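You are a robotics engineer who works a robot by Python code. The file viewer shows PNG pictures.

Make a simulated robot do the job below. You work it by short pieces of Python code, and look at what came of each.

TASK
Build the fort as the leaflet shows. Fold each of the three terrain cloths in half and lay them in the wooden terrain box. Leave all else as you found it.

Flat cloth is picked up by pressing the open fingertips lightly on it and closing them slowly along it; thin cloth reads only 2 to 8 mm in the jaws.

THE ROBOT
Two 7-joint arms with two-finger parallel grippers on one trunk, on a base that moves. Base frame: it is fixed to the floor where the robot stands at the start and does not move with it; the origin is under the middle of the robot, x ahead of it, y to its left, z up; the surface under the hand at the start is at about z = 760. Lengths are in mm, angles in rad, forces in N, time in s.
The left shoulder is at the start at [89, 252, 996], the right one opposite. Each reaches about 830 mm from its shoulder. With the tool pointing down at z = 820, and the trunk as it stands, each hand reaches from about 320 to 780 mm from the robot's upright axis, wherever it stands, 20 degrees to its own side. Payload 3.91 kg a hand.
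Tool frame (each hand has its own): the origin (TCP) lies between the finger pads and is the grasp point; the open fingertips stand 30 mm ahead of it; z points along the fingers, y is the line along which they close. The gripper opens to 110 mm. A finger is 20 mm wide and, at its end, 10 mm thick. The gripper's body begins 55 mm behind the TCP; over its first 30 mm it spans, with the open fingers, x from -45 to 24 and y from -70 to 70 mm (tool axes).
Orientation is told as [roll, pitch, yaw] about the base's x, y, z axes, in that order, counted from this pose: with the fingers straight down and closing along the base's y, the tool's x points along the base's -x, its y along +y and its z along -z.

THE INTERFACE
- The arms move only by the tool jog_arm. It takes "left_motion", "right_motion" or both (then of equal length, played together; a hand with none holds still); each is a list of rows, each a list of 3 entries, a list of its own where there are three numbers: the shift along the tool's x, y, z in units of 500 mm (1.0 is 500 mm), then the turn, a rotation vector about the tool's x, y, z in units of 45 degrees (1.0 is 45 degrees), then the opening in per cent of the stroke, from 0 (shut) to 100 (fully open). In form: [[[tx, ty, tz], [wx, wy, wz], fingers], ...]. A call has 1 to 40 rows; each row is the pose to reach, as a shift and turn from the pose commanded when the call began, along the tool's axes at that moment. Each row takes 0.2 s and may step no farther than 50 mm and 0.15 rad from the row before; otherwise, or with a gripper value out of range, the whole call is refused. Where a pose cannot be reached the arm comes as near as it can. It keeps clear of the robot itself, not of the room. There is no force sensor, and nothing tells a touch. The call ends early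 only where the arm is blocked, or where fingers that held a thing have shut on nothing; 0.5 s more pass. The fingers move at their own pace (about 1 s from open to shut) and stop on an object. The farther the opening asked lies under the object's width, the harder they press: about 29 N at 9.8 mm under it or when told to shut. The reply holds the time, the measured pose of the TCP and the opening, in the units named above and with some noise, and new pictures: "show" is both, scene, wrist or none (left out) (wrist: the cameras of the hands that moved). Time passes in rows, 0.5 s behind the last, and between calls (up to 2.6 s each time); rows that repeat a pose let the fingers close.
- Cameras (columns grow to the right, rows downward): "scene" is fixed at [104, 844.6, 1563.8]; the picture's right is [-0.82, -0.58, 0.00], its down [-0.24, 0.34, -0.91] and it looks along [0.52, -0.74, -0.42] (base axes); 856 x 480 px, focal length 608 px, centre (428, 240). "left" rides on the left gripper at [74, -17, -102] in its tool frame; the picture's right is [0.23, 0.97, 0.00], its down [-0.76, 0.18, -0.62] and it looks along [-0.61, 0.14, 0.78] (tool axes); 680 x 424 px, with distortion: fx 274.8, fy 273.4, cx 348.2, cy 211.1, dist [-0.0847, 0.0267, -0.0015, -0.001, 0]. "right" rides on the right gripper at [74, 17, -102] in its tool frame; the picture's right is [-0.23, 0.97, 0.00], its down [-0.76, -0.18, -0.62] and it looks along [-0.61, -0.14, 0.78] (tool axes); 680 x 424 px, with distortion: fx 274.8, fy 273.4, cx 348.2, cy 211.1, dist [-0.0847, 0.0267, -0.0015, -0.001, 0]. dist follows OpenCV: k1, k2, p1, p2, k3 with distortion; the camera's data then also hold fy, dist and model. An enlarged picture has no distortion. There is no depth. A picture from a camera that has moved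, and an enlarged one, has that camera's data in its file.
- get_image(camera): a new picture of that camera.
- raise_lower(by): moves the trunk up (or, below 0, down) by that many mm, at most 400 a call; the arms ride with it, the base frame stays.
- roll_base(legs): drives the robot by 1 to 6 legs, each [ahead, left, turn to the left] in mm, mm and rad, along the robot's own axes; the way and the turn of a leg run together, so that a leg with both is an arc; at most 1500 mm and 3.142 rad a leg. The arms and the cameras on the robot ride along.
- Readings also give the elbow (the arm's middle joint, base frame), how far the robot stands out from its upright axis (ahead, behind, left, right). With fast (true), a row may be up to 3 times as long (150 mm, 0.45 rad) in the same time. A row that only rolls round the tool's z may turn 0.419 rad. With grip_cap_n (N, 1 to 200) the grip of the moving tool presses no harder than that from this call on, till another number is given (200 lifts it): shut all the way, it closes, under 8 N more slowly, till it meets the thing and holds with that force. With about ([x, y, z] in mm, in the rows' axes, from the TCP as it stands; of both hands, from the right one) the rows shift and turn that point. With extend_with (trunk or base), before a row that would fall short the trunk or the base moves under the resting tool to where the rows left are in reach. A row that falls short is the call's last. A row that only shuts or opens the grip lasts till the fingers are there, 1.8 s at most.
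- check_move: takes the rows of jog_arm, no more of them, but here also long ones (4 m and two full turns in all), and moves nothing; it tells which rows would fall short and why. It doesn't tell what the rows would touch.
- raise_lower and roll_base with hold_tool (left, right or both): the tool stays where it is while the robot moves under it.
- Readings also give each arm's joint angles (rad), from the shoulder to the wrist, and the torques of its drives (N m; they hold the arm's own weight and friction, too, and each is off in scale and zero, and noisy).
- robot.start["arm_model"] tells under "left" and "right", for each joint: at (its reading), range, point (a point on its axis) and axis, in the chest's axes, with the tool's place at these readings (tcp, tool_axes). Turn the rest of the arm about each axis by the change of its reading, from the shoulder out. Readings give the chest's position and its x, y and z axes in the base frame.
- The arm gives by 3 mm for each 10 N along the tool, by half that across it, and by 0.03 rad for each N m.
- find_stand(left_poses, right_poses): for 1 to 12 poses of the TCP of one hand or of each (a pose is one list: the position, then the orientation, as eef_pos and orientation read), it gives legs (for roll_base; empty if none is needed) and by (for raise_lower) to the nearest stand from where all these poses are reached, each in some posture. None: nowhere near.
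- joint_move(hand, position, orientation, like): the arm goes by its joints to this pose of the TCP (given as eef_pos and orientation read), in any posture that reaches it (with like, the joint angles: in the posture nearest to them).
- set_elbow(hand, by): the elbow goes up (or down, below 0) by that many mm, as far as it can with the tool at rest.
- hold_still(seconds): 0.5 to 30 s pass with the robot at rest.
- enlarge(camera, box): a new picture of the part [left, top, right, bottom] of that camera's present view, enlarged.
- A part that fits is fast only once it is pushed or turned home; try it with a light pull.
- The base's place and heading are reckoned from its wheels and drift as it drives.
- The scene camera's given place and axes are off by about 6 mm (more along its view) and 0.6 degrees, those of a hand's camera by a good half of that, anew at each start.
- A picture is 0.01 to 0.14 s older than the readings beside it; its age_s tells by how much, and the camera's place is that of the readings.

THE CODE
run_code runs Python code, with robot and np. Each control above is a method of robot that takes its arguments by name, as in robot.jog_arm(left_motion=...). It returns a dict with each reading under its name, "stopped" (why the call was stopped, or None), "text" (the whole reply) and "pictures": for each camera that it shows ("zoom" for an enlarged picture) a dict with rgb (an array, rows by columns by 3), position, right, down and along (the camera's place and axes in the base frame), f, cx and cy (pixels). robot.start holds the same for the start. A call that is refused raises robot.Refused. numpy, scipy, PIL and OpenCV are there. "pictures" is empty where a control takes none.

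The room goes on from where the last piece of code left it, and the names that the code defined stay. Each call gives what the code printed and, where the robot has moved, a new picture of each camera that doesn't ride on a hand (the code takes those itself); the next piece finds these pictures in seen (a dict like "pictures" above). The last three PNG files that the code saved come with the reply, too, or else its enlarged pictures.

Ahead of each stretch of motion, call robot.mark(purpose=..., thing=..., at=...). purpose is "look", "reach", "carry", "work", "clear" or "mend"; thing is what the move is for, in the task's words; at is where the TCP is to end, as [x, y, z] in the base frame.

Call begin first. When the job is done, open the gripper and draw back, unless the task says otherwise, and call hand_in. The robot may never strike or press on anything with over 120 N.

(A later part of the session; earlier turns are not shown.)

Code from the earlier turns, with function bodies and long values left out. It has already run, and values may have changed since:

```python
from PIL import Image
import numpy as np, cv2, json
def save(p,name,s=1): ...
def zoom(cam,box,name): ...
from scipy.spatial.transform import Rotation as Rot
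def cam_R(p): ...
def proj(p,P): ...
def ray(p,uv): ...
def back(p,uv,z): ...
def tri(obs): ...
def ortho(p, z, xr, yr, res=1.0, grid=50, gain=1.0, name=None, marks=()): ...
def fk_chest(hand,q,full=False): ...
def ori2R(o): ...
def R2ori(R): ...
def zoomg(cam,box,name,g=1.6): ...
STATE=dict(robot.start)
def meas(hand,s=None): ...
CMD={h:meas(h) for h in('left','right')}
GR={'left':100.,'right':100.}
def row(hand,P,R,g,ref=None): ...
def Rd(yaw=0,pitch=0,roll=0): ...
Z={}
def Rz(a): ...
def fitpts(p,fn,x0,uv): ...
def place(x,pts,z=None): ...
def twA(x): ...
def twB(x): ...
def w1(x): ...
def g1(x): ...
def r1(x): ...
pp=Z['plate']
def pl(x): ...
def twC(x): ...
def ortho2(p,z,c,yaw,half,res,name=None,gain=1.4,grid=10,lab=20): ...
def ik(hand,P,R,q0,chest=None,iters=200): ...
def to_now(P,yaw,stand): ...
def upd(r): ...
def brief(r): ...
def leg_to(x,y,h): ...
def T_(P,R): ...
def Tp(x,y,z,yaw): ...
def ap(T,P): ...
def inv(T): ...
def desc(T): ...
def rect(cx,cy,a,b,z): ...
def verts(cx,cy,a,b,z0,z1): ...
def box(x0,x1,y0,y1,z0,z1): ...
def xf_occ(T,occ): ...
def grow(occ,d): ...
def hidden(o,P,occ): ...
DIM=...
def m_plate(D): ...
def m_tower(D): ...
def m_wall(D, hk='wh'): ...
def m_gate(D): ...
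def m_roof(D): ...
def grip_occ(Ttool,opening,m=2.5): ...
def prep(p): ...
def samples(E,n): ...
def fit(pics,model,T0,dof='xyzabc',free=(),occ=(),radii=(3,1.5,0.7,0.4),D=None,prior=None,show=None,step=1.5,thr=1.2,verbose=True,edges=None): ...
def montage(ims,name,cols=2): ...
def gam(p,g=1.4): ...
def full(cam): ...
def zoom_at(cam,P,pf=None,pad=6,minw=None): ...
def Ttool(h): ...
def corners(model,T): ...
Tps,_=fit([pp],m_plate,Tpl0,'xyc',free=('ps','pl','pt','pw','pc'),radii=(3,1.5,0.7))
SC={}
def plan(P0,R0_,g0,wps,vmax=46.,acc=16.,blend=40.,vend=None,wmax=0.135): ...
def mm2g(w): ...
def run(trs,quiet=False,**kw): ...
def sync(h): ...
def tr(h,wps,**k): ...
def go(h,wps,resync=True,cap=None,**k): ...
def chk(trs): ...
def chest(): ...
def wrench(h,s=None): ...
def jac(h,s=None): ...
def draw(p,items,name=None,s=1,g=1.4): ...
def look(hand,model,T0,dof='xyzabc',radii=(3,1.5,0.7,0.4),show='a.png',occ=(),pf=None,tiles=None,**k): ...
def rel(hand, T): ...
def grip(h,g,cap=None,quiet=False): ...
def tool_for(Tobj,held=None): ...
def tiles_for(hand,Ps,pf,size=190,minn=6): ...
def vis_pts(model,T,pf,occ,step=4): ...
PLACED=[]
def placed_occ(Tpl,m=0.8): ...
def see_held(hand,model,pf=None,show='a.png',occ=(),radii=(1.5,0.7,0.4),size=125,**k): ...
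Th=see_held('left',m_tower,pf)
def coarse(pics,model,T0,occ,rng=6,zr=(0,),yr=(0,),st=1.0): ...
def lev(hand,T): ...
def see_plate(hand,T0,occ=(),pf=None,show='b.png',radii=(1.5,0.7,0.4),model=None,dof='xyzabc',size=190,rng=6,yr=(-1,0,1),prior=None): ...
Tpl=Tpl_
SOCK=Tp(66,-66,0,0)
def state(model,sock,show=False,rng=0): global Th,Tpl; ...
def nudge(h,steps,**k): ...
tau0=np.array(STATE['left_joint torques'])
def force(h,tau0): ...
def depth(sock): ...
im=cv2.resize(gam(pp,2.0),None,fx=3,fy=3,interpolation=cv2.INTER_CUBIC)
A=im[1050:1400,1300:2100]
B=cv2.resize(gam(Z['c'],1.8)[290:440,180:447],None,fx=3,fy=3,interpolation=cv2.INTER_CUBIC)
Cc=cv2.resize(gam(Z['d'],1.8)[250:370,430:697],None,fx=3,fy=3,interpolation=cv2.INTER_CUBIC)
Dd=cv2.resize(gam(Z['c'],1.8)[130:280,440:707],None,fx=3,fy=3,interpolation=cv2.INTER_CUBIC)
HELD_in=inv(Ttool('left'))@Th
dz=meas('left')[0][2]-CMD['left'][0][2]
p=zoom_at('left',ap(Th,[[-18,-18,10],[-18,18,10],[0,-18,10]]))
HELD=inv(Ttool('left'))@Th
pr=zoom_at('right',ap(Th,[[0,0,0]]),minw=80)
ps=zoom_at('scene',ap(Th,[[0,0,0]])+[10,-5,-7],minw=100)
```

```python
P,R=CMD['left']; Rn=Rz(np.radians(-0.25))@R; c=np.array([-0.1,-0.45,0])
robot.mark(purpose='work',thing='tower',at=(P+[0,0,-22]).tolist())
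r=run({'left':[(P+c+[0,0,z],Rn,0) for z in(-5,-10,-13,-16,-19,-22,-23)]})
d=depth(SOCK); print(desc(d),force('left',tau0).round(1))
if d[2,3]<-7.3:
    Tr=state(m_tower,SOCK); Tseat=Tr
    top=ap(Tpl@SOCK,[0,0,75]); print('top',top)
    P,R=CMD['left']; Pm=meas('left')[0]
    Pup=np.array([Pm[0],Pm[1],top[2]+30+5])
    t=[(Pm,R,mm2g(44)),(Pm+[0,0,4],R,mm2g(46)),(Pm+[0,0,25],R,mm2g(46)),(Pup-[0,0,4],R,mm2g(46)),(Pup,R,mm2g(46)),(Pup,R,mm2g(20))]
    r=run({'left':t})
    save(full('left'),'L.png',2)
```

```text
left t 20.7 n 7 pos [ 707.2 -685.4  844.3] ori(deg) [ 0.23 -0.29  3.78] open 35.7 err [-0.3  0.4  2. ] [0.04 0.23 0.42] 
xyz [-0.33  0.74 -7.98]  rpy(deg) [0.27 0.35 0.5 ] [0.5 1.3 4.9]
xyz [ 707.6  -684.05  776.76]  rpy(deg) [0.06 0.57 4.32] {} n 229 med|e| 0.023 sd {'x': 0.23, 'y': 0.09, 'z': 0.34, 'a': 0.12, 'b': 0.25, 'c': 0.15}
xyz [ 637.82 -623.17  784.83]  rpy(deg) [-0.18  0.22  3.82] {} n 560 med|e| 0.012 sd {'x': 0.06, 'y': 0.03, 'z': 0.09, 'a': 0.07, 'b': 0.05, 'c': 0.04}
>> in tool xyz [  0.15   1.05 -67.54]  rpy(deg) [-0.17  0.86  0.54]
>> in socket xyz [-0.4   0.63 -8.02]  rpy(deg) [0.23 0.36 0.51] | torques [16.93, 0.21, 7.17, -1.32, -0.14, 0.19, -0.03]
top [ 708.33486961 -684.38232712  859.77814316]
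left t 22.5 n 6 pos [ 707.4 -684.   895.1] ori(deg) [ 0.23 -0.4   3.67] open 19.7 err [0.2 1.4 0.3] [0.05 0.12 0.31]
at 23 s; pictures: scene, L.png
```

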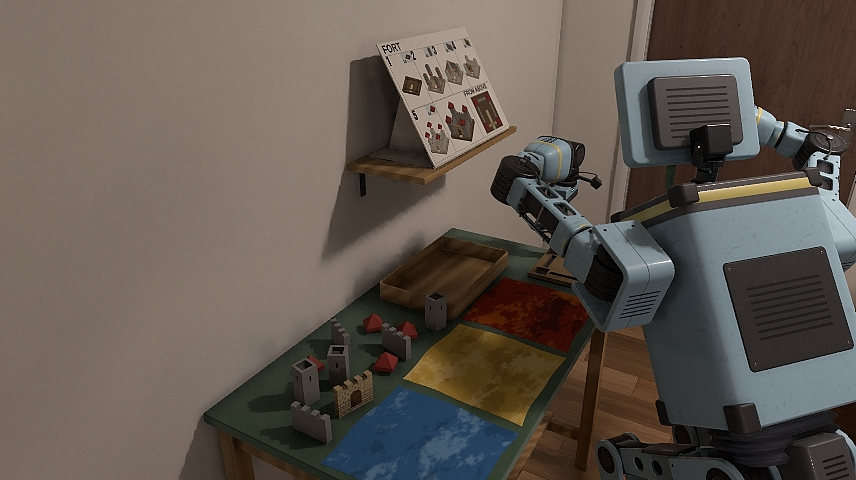

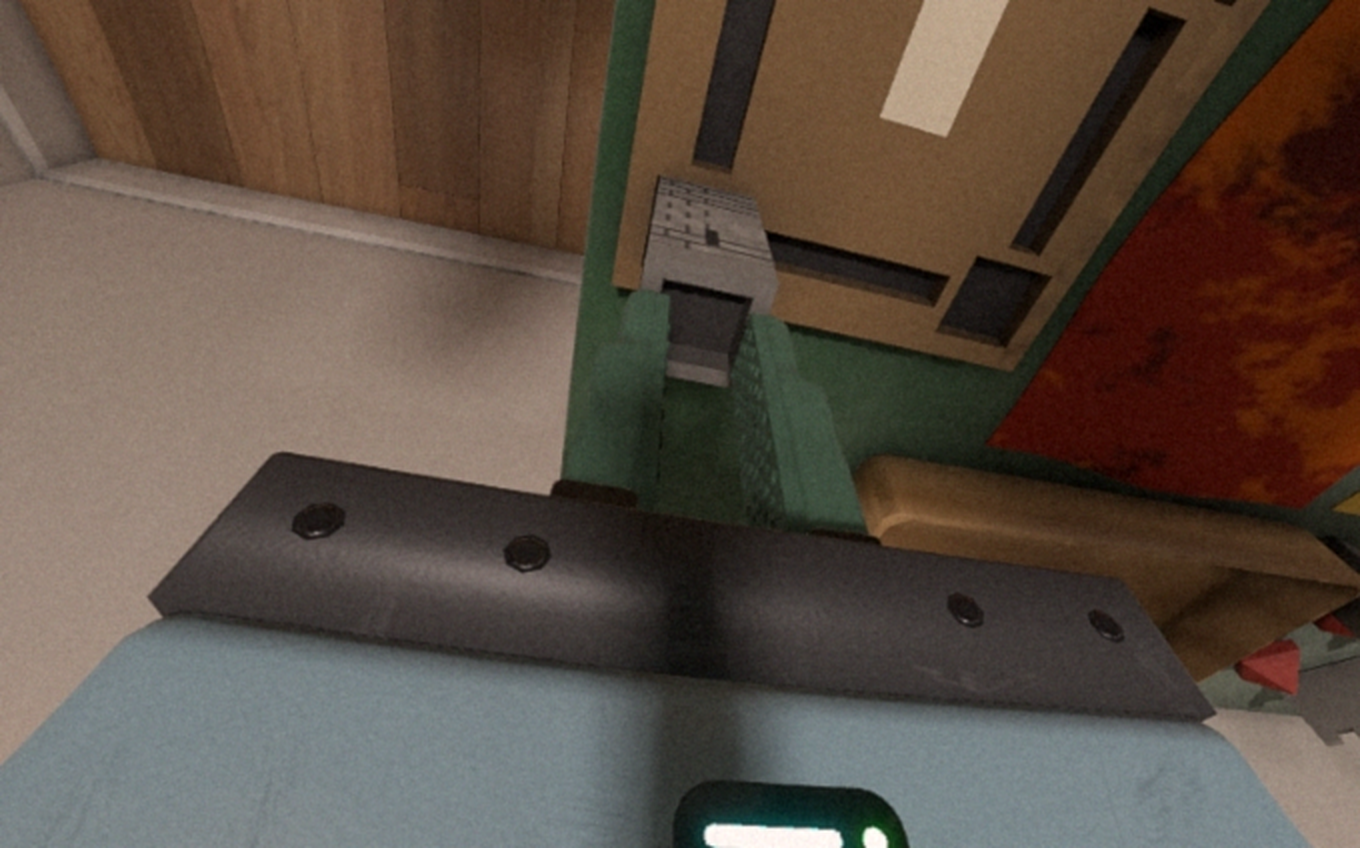

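```python
def see_placed(model,Tin,show=None,pf=None,rng=0,dof='xyzc'):
    global Tpl
    pf=pf or full('left')
    Tpl=see_plate('left',Tpl,xf_occ(Tpl@Tin,grow(model(DIM)[1],1.5)),pf,rng=rng,show=None)
    O=grip_occ(Ttool('left'),STATE['left_opening'])+xf_occ(Tpl,[box(-95,95,-95,95,-18,1.5)])+placed_occ(Tpl)
    pics=tiles_for('left',vis_pts(model,Tpl@Tin,pf,O,2),pf,125)
    T,_=fit(pics,model,Tpl@Tin,dof,occ=O,radii=(2.5,1.2,0.6,0.4),show=show)
    print('>> placed',desc(inv(Tpl)@T)); return inv(Tpl)@T
tau0=np.array(STATE['left_joint torques'])
a=see_placed(m_tower,SOCK@Tp(0,0,-8,0))
robot.mark(purpose='work',thing='tower',at=(CMD['left'][0]+[0,0,-6]).tolist())
r=nudge('left',[[0,-0.5,z] for z in(-3,-6,-10,-16,-22,-27,-32)])
print(force('left',tau0).round(1))
a=see_placed(m_tower,SOCK@Tp(0,0,-8,0),show='a.png')
```

```text
xyz [ 637.48 -622.86  784.8 ]  rpy(deg) [-0.14  0.29  3.77] {} n 768 med|e| 0.019 sd {'x': 0.04, 'y': 0.03, 'z': 0.09, 'a': 0.07, 'b': 0.05, 'c': 0.03}
xyz [ 706.28 -684.41  778.51]  rpy(deg) [-0.14  0.29  5.09] {} n 146 med|e| 0.036 sd {'x': 0.18, 'y': 0.19, 'z': 0.38, 'c': 0.62}
>> placed xyz [ 64.63 -65.92  -6.12]  rpy(deg) [-0.01 -0.    1.32]
left t 24.1 n 7 pos [ 707.1 -685.7  887.3] ori(deg) [-0.17 -0.4   3.72] open 19.9 err [-0.1  0.2 24.5] [-0.35  0.09  0.36] 
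[ 3.2 -1.3 44. ]
xyz [ 637.47 -623.07  784.79]  rpy(deg) [-0.2   0.22  3.74] {} n 828 med|e| 0.016 sd {'x': 0.04, 'y': 0.02, 'z': 0.09, 'a': 0.06, 'b': 0.05, 'c': 0.02}
xyz [ 706.2  -684.71  778.45]  rpy(deg) [-0.2   0.22  5.38] {} n 149 med|e| 0.027 sd {'x': 0.19, 'y': 0.21, 'z': 0.42, 'c': 0.66}
>> placed xyz [ 64.57 -65.98  -6.32]  rpy(deg) [-0.01 -0.01  1.64]
at 24 s; pictures: scene, a.png
```

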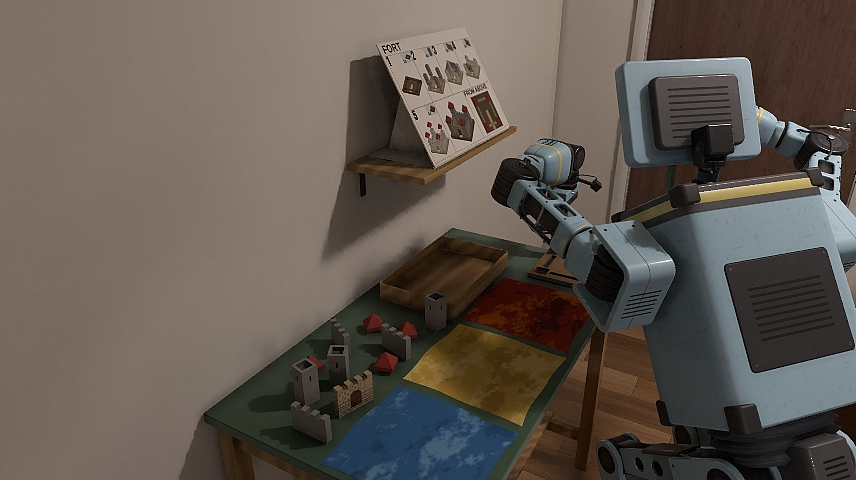

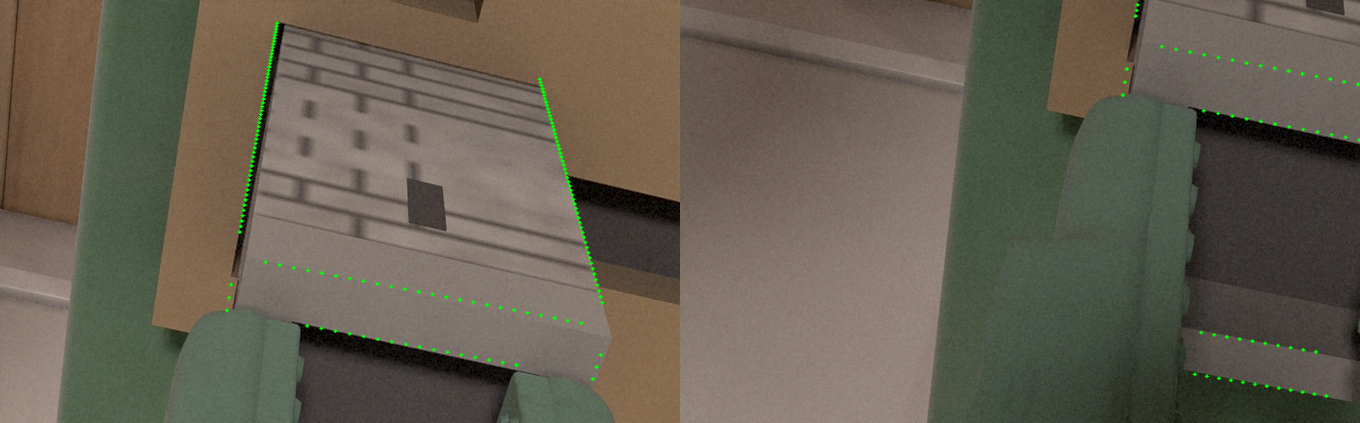

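```python
r=nudge('left',[[0,0,-2],[0,0,-4]]); print(force('left',tau0).round(1))
pA=zoom_at('left',ap(Tpl@SOCK,[[-18,-18,0],[-18,18,0],[18,-18,75],[18,18,75]]))
P,R=CMD['left']; Pm=np.array([707.4,-685.3,887.3])
t=[(P+[0,0,14],R,GR['left']),(Pm+[0,0,2],R,GR['left']),(Pm+[0,0,7],R,GR['left']),(Pm+[0,0,7],R,mm2g(50))]
t+=[(Pm+[0,0,z],R,mm2g(50)) for z in(-5,-25,-37,-40)]+[(Pm+[0,0,-40],R,0)]
r=run({'left':t})
pB=zoom_at('left',ap(Tpl@SOCK,[[-18,-18,0],[-18,18,0],[0,-18,0]]))
tau0=np.array(STATE['left_joint torques'])
r=nudge('left',[[0,0,1.5],[0,0,3]]); print(force('left',tau0).round(1))
pC=zoom_at('left',ap(Tpl@SOCK,[[-18,-18,0],[-18,18,0],[0,-18,0]]))
montage([gam(pA),gam(pB),gam(pC)],'a.png')
```

```text
left t 24.7 n 2 pos [ 707.1 -685.7  887.3] ori(deg) [-0.17 -0.4   3.72] open 19.9 err [-0.1  0.2 28.5] [-0.35  0.09  0.36] 
[ 4.  -1.7 50.1]
left t 27.3 n 9 pos [ 707.5 -684.7  847.5] ori(deg) [ 0.17 -0.11  3.67] open 35.7 err [0.1 0.6 0.2] [-0.02  0.4   0.31] 
left t 28.1 n 2 pos [ 707.4 -684.8  850.3] ori(deg) [ 0.17 -0.11  3.67] open 35.7 err [0.  0.5 0. ] [-0.02  0.4   0.31] 
[-0.2 -0.1 -0.5]
at 28 s; pictures: scene, a.png
```

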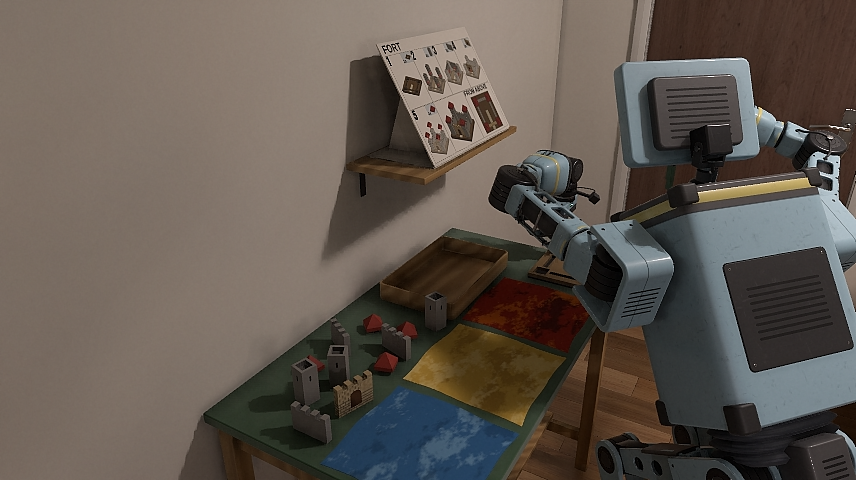

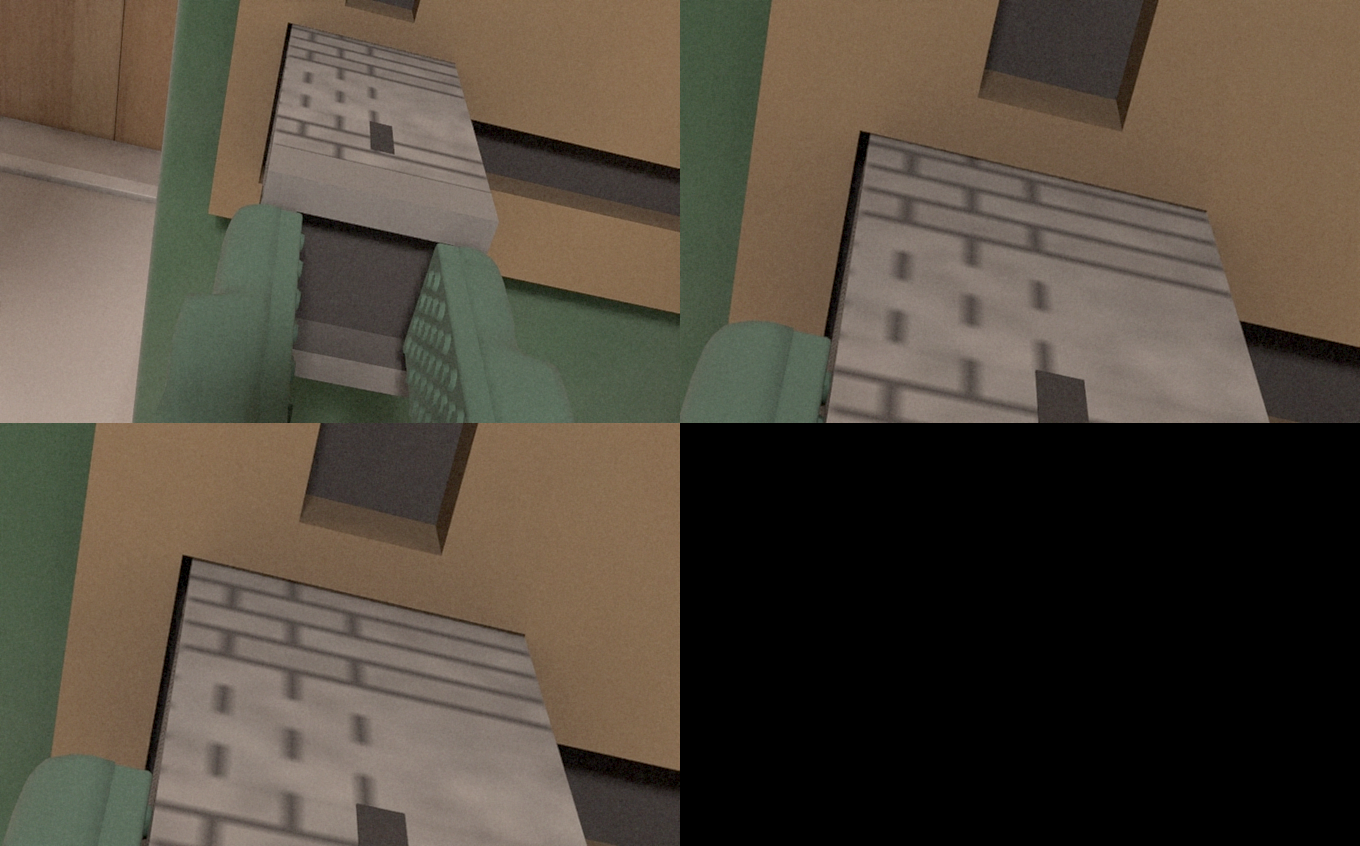

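```python
lib3=r'''
def blend_sync(h,a=0.5):
    P,R=meas(h); Pc,Rc=CMD[h]
    CMD[h]=(Pc+a*(P-Pc),Rot.from_rotvec(a*Rot.from_matrix(R@Rc.T).as_rotvec()).as_matrix()@Rc)
def yaw_of(T): return np.arctan2(T[1,0],T[0,0])
REF=[(np.array([648.,-626.4]),np.array([637.6,-623.1]))]
def s2r(T,z=None):
    """scene-frame pose -> robot frame"""
    dy=np.radians(-1.4); f=lambda v:(Rz(dy)[:2,:2]@(v-REF[0][0]))*1.004+REF[0][1]
    v=T[:2,3]; w=np.array([1/(np.linalg.norm(v-a)+20)**2 for a,b in REF]); w/=w.sum()
    e=sum(wi*(b-f(a)) for wi,(a,b) in zip(w,REF)); q=f(v)+e
    return Tp(q[0],q[1],T[2,3]+9 if z is None else z,yaw_of(T)+dy)
def find(model,T0,rng=10,yr=(-3,0,3),occ=(),show='a.png',size=None,zr=(-3,0,3),radii=(2,1,0.5),dof='xyzc'):
    pf=full('left'); O=grip_occ(Ttool('left'),STATE['left_opening'])+list(occ); T0=lev('left',T0)
    P=corners(model,T0); P=np.concatenate([P+[a,b,0] for a in(-rng,rng) for b in(-rng,rng)])
    pics=[zoom_at('left',P,pf,pad=2)]
    T=coarse(pics,model,T0,O,rng,zr=zr,yr=yr,st=1.0)
    T,_=fit(pics,model,T,dof,occ=O,radii=radii,verbose=False)
    pics=[zoom_at('left',corners(model,T),pf,pad=3)]
    T,_=fit(pics,model,T,dof,occ=O,radii=(1,0.5,0.4),show=show)
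    return T
def run_long(h,t,**k):
    for i in range(0,len(t),40): r=run({h:t[i:i+40]},**k)
    return r
'''
exec(lib3)
SC['D']=Tp(804.0,-179.4,760,np.radians(-9.3))
P,R=CMD['left']
robot.mark(purpose='work',thing='tower',at=(P+[0,0,-3]).tolist())
r=nudge('left',[[0,0,-3],[0,0,-6]]); print(force('left',tau0).round(1))
PLACED.append((m_tower,SOCK@Tp(0,0,-8,0)))
TD=s2r(SC['D']); print(desc(TD)); Rg=Rd(yaw_of(TD)); hov=TD[:3,3]+Rg[:,0]*48; hov[2]=885
Pm=meas('left')[0]; Pm[:2]=P[:2]
t0=[(Pm,R,mm2g(46)),(Pm+[0,0,2],R,mm2g(54))]
t=t0+plan(Pm+[0,0,2],R,mm2g(54),[(Pm+[0,0,75],R,None),([735,-330,915],Rg,mm2g(54)),(hov,Rg,None)],blend=[30,60])
print(len(t),chk({'left':t}))
robot.mark(purpose='reach',thing='tower',at=[float(TD[0,3]),float(TD[1,3]),850])
r=run({'left':t}); blend_sync('left'); brief(r)
TD=find(m_tower,TD)
```

```text
left t 28.7 n 2 pos [ 707.8 -684.7  847.8] ori(deg) [ 0.17 -0.11  3.78] open 35.7 err [0.4 0.6 3.5] [-0.02  0.4   0.42] 
[0.5 1.7 5.6]
xyz [ 805.14 -178.27  769.  ]  rpy(deg) [  0.    0.  -10.7]
19 every row is in reach
left t 33.0 n 19 pos [ 755.7 -168.5  886.3] ori(deg) [ -0.23   0.23 -10.31] open 53.8 err [-2.3  0.9  1.3] [-0.18  0.27  0.39] 
t 33.0 stopped None
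left [755.7, -168.5, 886.3] [-0.004, 0.004, -0.18] 53.8 q [2.471, 1.874, -1.51, 2.178, 1.696, -1.881, 0.801] elb [569.1, 56.9, 979.0]
right [436.8, -932.3, 991.4] [0.005, -0.002, -0.653] 110.0 q [2.693, 0.871, -1.696, 1.684, 1.922, -1.78, 0.827] elb [138.1, -955.9, 1105.9]
xyz [ 799.72 -176.58  767.17]  rpy(deg) [ -0.45   0.5  -11.02] {} n 206 med|e| 0.020 sd {'x': 0.23, 'y': 0.03, 'z': 0.3, 'c': 0.18}
at 33 s; pictures: scene, a.png
```

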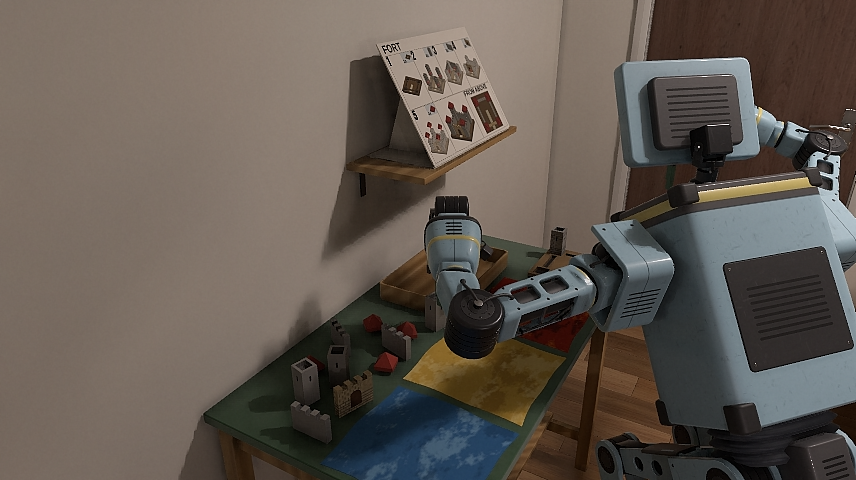

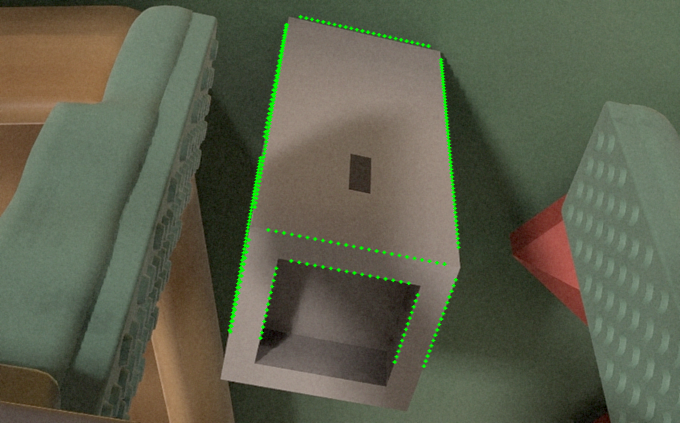

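```python
REF.append((SC['D'][:2,3].copy(),TD[:2,3].copy()))
def grasp_pose(T,h,yaw):
    Rg=Rd(yaw); P=ap(T,[0,0,h]); return P-1.0*Rg[:,1],Rg
def held_now(model,T0,show=None):
    global HELD
    HELD=inv(Ttool('left'))@T0
    Th_=see_held('left',model,show=show,radii=(2.5,1.2,0.6,0.4)); HELD=inv(Ttool('left'))@Th_; print('>> in tool',desc(rel('left',Th_))); return Th_
Pg,Rg=grasp_pose(TD,82,yaw_of(TD))
t=tr('left',[(Pg+Rg[:,0]*22+[0,0,8],Rg,mm2g(50)),(Pg,Rg,None)],vmax=25,acc=12,blend=15)
t+=[(Pg,Rg,0)]
r=run({'left':t})
Th=held_now(m_tower,TD,'a.png')
SOCK=Tp(66,66,0,0)
Pp,Rp=tool_for(Tpl@SOCK@Tp(0,0,7,0)); print(Pp,np.degrees(R2ori(Rp)))
P0=CMD['left'][0]
t=tr('left',[(P0+[-4,0,22],None,None),([745,-200,895],None,None),(Pp+[0,0,22],Rp,None),(Pp,None,None)],blend=[11,30,20])
print(len(t),chk({'left':t}))
assert 33<STATE['left_opening']<38
robot.mark(purpose='carry',thing='tower',at=Pp.tolist())
r=run({'left':t}); blend_sync('left')
Tr=state(m_tower,SOCK,show=True,rng=4)
```

```text
left t 34.8 n 6 pos [ 798.9 -176.2  849.1] ori(deg) [  0.11   0.11 -10.89] open 35.7 err [-1.4  0.9 -0.1] [0.13 0.09 0.14] 
xyz [ 800.95 -176.22  767.81]  rpy(deg) [ -0.69   0.09 -10.98] {} n 275 med|e| 0.012 sd {'x': 0.08, 'y': 0.06, 'z': 0.18, 'a': 0.06, 'b': 0.07, 'c': 0.17}
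>> in tool xyz [  2.18   0.21 -81.29]  rpy(deg) [-0.81 -0.03 -0.09]
[ 697.2968461  -554.0543805   872.58269364] [0.60282311 0.24981406 3.83894365]
14 every row is in reach
left t 37.9 n 14 pos [ 696.7 -553.8  871.1] ori(deg) [0.97 0.29 3.9 ] open 35.7 err [-0.6  0.3 -1.5] [0.37 0.06 0.06] 
xyz [ 698.34 -552.24  789.74]  rpy(deg) [0.26 0.32 3.97] {} n 293 med|e| 0.015 sd {'x': 0.07, 'y': 0.07, 'z': 0.18, 'a': 0.06, 'b': 0.07, 'c': 0.19}
xyz [ 638.18 -622.7   784.69]  rpy(deg) [-0.16 -0.04  3.8 ] {} n 445 med|e| 0.012 sd {'x': 0.05, 'y': 0.05, 'z': 0.13, 'a': 0.09, 'b': 0.13, 'c': 0.05}
>> in tool xyz [ 2.150e+00  6.000e-02 -8.136e+01]  rpy(deg) [-0.72  0.03  0.08]
>> in socket xyz [-1.3   0.31  5.19]  rpy(deg) [0.41 0.36 0.17] | torques [16.46, 0.3, 9.33, -0.76, -0.06, 0.04, -0.14]
at 38 s; pictures: scene, a.png, b.png
```

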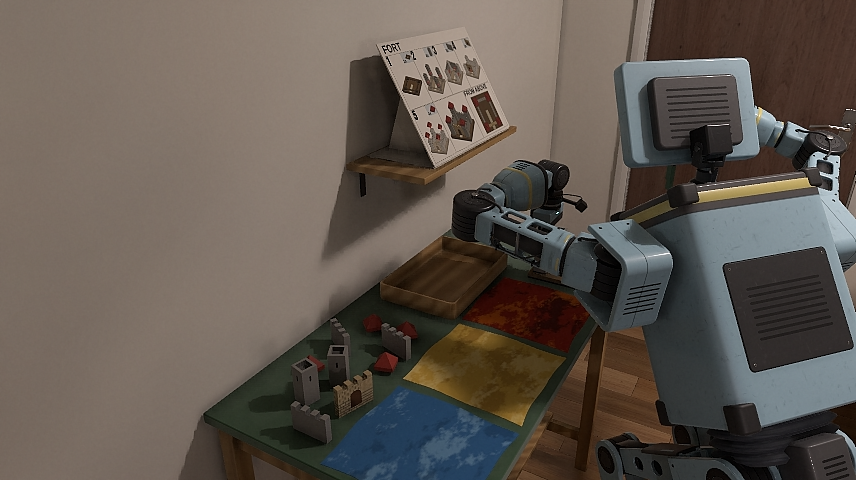

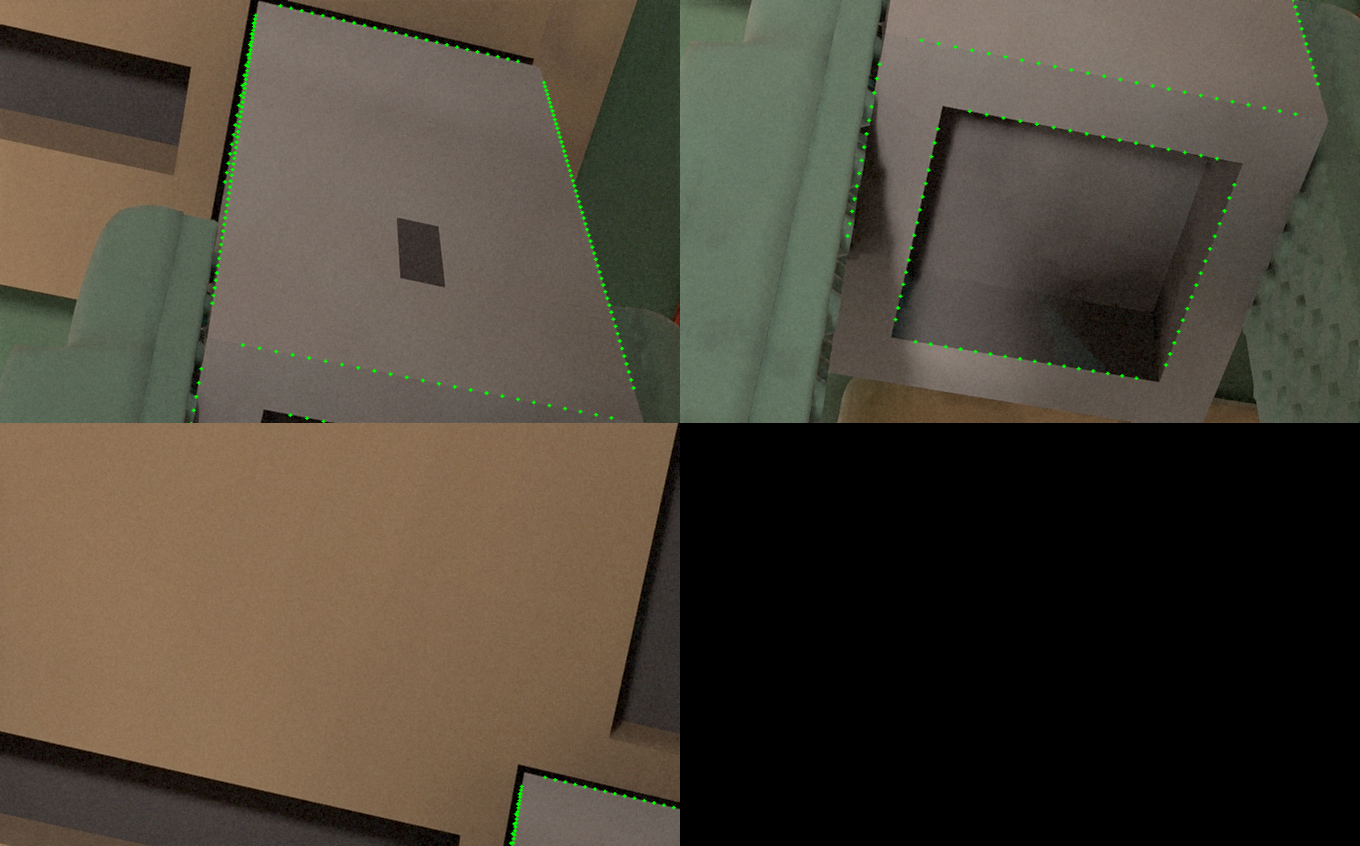

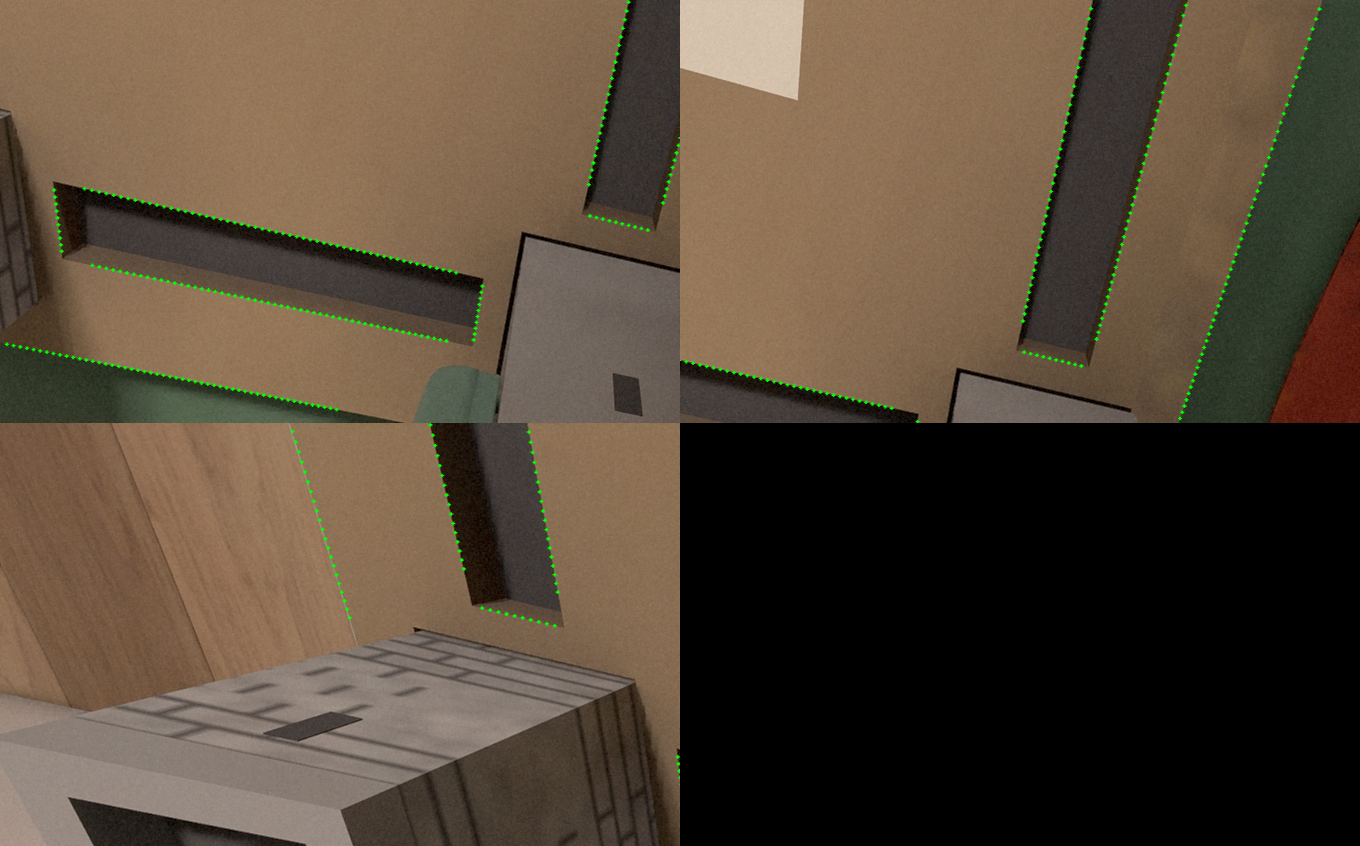

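```python
def insert(sock,thing,seat=-8.,over=4.,zs=None,T=None):
    global HELD,tau0
    HELD=inv(Ttool('left'))@Th; tau0=np.array(STATE['left_joint torques'])
    base=(Tpl if T is None else T)@sock; z0=(inv(base)@Th)[2,3]
    zs=zs or [min(z0,max(z0-2,3.5)),2,0.5,-1.5,-4,seat+1,seat-over*0.5,seat-over]
    t=[tool_for(base@Tp(0,0,z,0))+(GR['left'],) for z in zs]
    robot.mark(purpose='work',thing=thing,at=tool_for(base@Tp(0,0,seat,0))[0].tolist())
    r=run({'left':t}); d=inv(base)@Ttool('left')@HELD
    print('>> after',desc(d),'F',force('left',tau0).round(1)); return d
d=insert(SOCK,'tower')
p=zoom_at('left',ap(Tpl@SOCK,[[-18,-18,0],[-18,18,0],[18,-18,75],[18,18,75]])); Image.fromarray(gam(p)).save('a.png')
```

```text
left t 39.7 n 8 pos [ 696.8 -553.4  858.1] ori(deg) [0.52 0.   3.9 ] open 35.7 err [-0.7  0.1  4.2] [-0.05  0.07  0.17] 
>> after xyz [-0.78  0.08 -7.81]  rpy(deg) [-0.05  0.07  0.17] F [ 1.6  1.4 11.3]
at 40 s; pictures: scene, a.png
```

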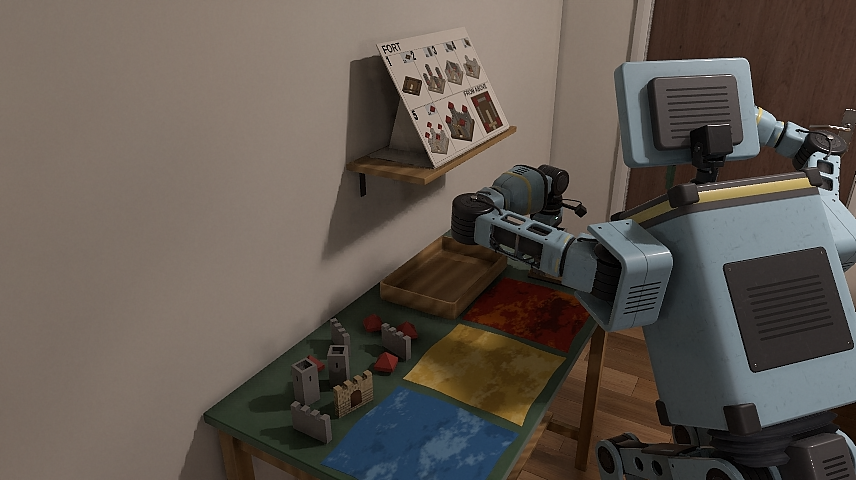

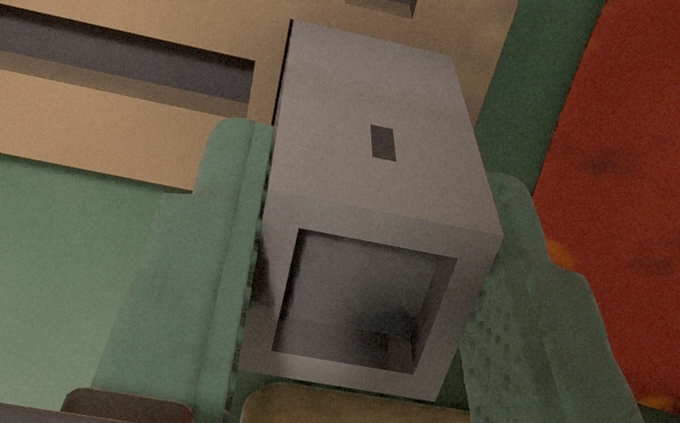

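```python
def leave_to(hov,Rg,w_open,w_pick,thing,at,zup=908,via=(725,-200,915),pre=None):
    P,R=CMD['left']; Pm=P.copy(); Pm[2]=meas('left')[0][2]
    t0=[(Pm,R,GR['left']),(Pm,R,mm2g(w_open))]
    up=Pm.copy(); up[2]=max(zup,Pm[2]+20)
    wps=[(up+[0,0,12],R,mm2g(w_open)),(via,None,None)]+([(pre,None,None)] if pre is not None else [])+[(hov,Rg,mm2g(w_pick))]
    t=t0+plan(Pm,R,mm2g(w_open),wps,blend=[14,150]+([40] if pre is not None else []))
    c=chk({'left':t}); print(len(t),c); assert c.startswith('every')
    robot.mark(purpose='reach',thing=thing,at=[float(v) for v in at])
    r=run({'left':t}); blend_sync('left',0.7); print('elbow',STATE['left_elbow'],'q',STATE['left_joint angles'])
    return r
PLACED.append((m_tower,SOCK@Tp(0,0,-8,0)))
TB=s2r(SC['B'],767.5); TB=TB@Tp(0,0,0,np.pi/2); print(desc(TB))
hov=ap(TB,[-8,0,128])
r=leave_to(hov,Rd(yaw_of(TB)),50,54,'tower',ap(TB,[0,0,78]))
TB=find(m_tower,TB)
```

```text
xyz [846.56 117.92 767.5 ]  rpy(deg) [ 0.    0.   32.45]
22 every row is in reach
left t 44.8 n 22 pos [839.  114.  894.8] ori(deg) [ 0.17  0.   32.43] open 52.7 err [-0.8  0.4 -0.7] [ 0.15  0.09 -0.02] 
elbow [538.2, 68.1, 1038.1] q [1.909, 1.984, -1.187, 1.246, 1.641, -1.721, 0.515]
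xyz [847.52 110.02 767.02]  rpy(deg) [-0.45  0.5  32.9 ] {} n 223 med|e| 0.062 sd {'x': 0.11, 'y': 0.09, 'z': 0.25, 'c': 0.22}
at 45 s; pictures: scene, a.png
```

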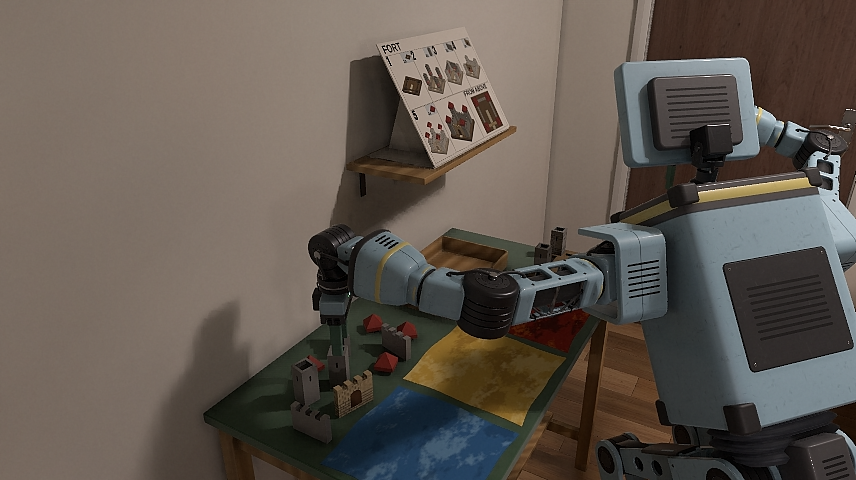

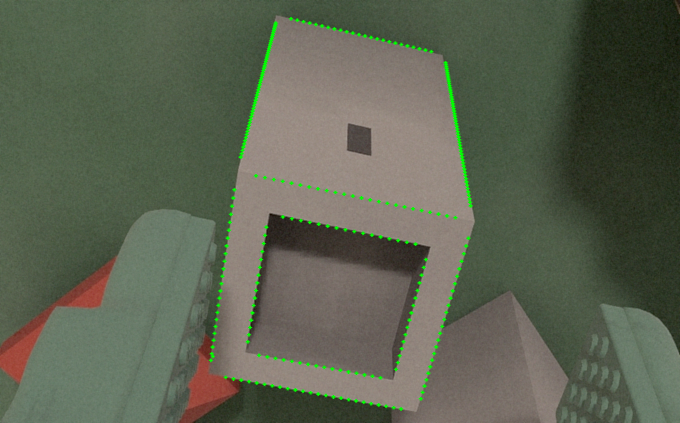

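```python
def pick(model,T,h,wexp,wopen=None,show='a.png',cap=None):
    Pg,Rg=grasp_pose(T,h,yaw_of(T)); P0=CMD['left'][0]
    mid=Pg.copy(); mid[2]=Pg[2]+0.68*(P0[2]-Pg[2])
    t=tr('left',[(mid,Rg,wopen and mm2g(wopen)),(Pg,Rg,None)],vmax=25,acc=12,blend=8); t+=[(Pg,Rg,0)]
    r=run({'left':t},**({'grip_cap_n':cap} if cap else {}))
    assert abs(STATE['left_opening']-wexp)<2.5,STATE['left_opening']
    return held_now(model,T,show)
def carry(sock,thing,zlift,vias,hover=7,above=25,T=None):
    Pp,Rp=tool_for((Tpl if T is None else T)@sock@Tp(0,0,hover,0)); P0=CMD['left'][0]
    wps=[([P0[0],P0[1],zlift],CMD['left'][1],None)]+[(v,None,None) for v in vias]+[(Pp+[0,0,above],Rp,None),(Pp,None,None)]
    t=tr('left',wps,blend=[25]+[120]*len(vias)+[min(25,above/2)])
    c=chk({'left':t}); print(len(t),c); assert c.startswith('every')
    robot.mark(purpose='carry',thing=thing,at=Pp.tolist())
    r=run({'left':t}); blend_sync('left',0.5); print('elbow',STATE['left_elbow'],'q',STATE['left_joint angles'])
REF.append((SC['B'][:2,3].copy(),TB[:2,3].copy()))
Th=pick(m_tower,TB,80,35.7,show=None)
SOCK=Tp(-66,-66,0,0)
carry(SOCK,'tower',935,[(700,-200,935),(590,-560,905)])
Tr=state(m_tower,SOCK,show=True,rng=4)
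```

```text
left t 47.0 n 6 pos [847.8 109.9 847.3] ori(deg) [-0.29  0.11 32.89] open 35.7 err [-0.5 -0.2  0.3] [-0.3  -0.06 -0.01] 
xyz [847.93 109.99 767.24]  rpy(deg) [-0.46  0.38 32.64] {} n 258 med|e| 0.010 sd {'x': 0.06, 'y': 0.1, 'z': 0.18, 'a': 0.07, 'b': 0.06, 'c': 0.19}
>> in tool xyz [  0.32   0.4  -80.05]  rpy(deg) [-0.18  0.26 -0.25]
25 every row is in reach
left t 52.4 n 25 pos [ 576.2 -694.4  873.1] ori(deg) [ 0.06 -0.52  4.41] open 35.7 err [ 0.2 -1.   1.2] [ 0.05 -0.21  0.36] 
elbow [707.0, -419.2, 1023.0] q [2.269, 0.192, -1.457, 1.639, 1.644, -1.7, 2.19]
xyz [ 577.1  -693.47  793.25]  rpy(deg) [-0.05 -0.12  4.17] {} n 220 med|e| 0.011 sd {'x': 0.08, 'y': 0.07, 'z': 0.2, 'a': 0.06, 'b': 0.08, 'c': 0.2}
xyz [ 639.6  -623.3   784.57]  rpy(deg) [-0.2  -0.03  3.75] {} n 768 med|e| 0.023 sd {'x': 0.06, 'y': 0.11, 'z': 0.2, 'a': 0.08, 'b': 0.07, 'c': 0.03}
>> in tool xyz [  0.25   0.78 -79.85]  rpy(deg) [-0.1   0.4  -0.24]
>> in socket xyz [-0.96  0.04  8.48]  rpy(deg) [ 0.16 -0.09  0.42] | torques [17.4, 0.55, 9.5, -0.4, 0.04, -0.04, -0.1]
at 52 s; pictures: scene, a.png, b.png
```

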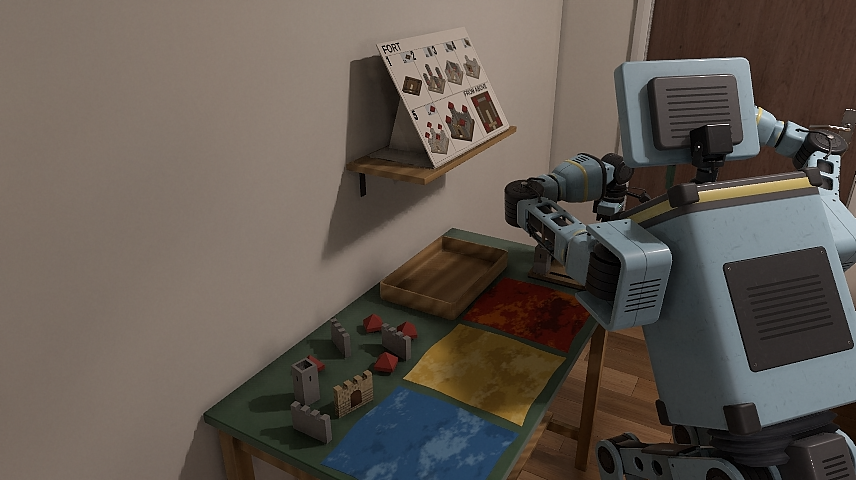

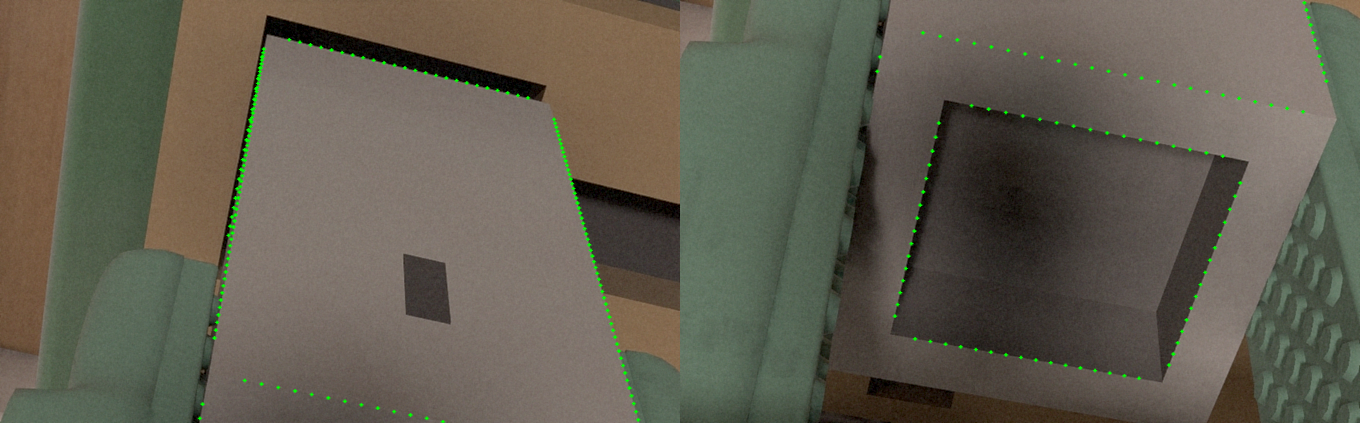

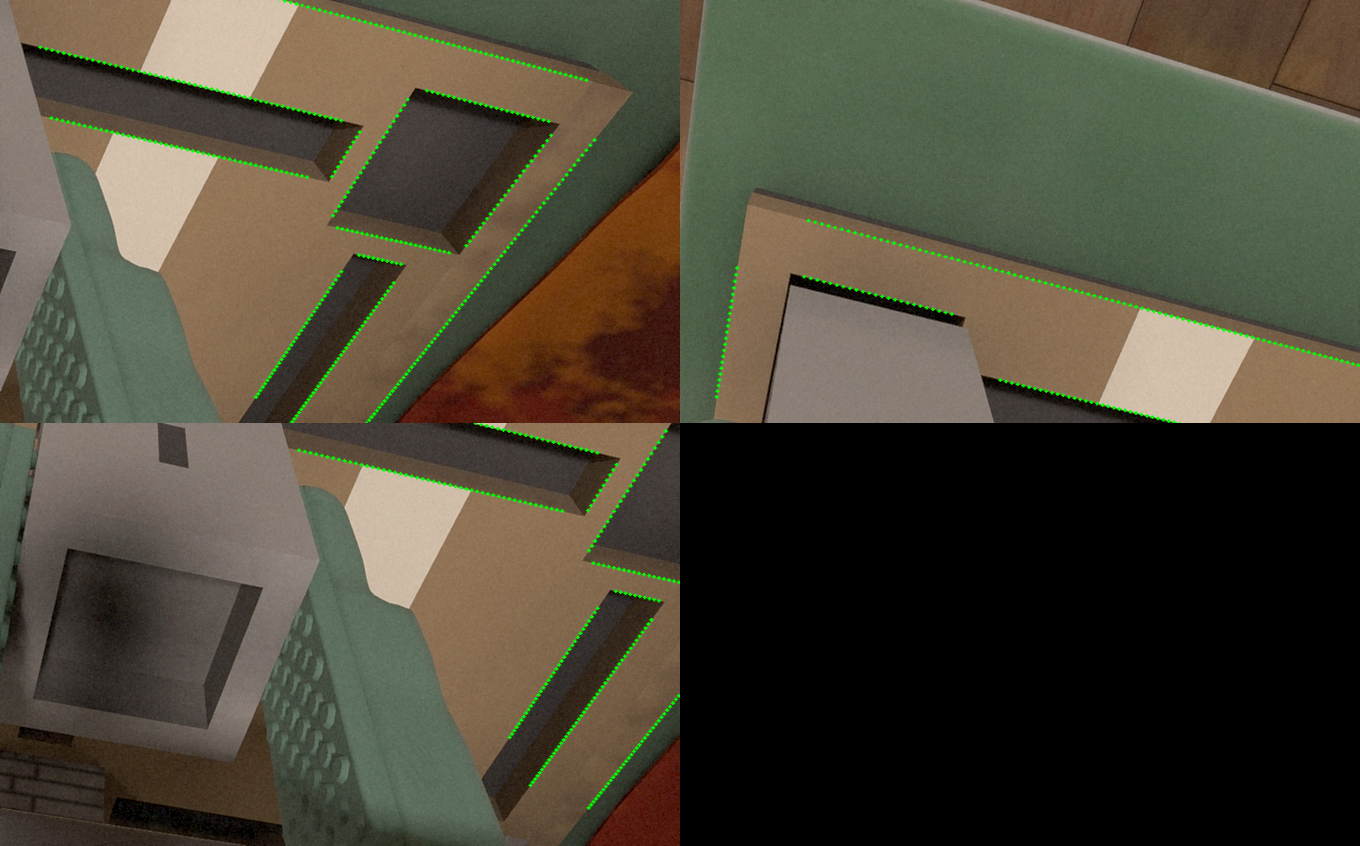

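```python
d=insert(SOCK,'tower')
p=zoom_at('left',ap(Tpl@SOCK,[[-18,-18,0],[-18,18,0],[18,-18,75],[18,18,75]])); Image.fromarray(gam(p)).save('b.png')
assert d[2,3]<-7.2
PLACED.append((m_tower,SOCK@Tp(0,0,-8,0)))
TA=s2r(SC['A'],767.); print(desc(TA))
hov=ap(TA,[-8,0,126])
r=leave_to(hov,Rd(yaw_of(TA)),50,54,'tower',ap(TA,[0,0,80]),via=(690,-220,915))
TA=find(m_tower,TA)
```

```text
left t 54.3 n 8 pos [ 577.5 -693.8  856.9] ori(deg) [ 0.   -0.4   4.01] open 35.7 err [0.2 0.4 4.3] [0.1  0.04 0.02] 
>> after xyz [ 0.22  0.52 -7.72]  rpy(deg) [0.1  0.03 0.02] F [ 0.6 -0.6  7.8]
xyz [869.31 184.24 767.  ]  rpy(deg) [  0.     0.   -10.83]
27 every row is in reach
left t 60.4 n 27 pos [862.8 186.4 891.7] ori(deg) [ -0.4    0.   -10.77] open 52.7 err [ 1.3  0.7 -1.3] [-0.39  0.08  0.06] 
elbow [597.2, 40.9, 1027.0] q [1.843, 1.782, -1.014, 0.709, 1.464, -1.765, -0.593]
xyz [869.05 185.46 768.39]  rpy(deg) [-0.45  0.5  -9.88] {} n 221 med|e| 0.072 sd {'x': 0.24, 'y': 0.05, 'z': 0.41, 'c': 0.16}
at 60 s; pictures: scene, b.png, a.png
```

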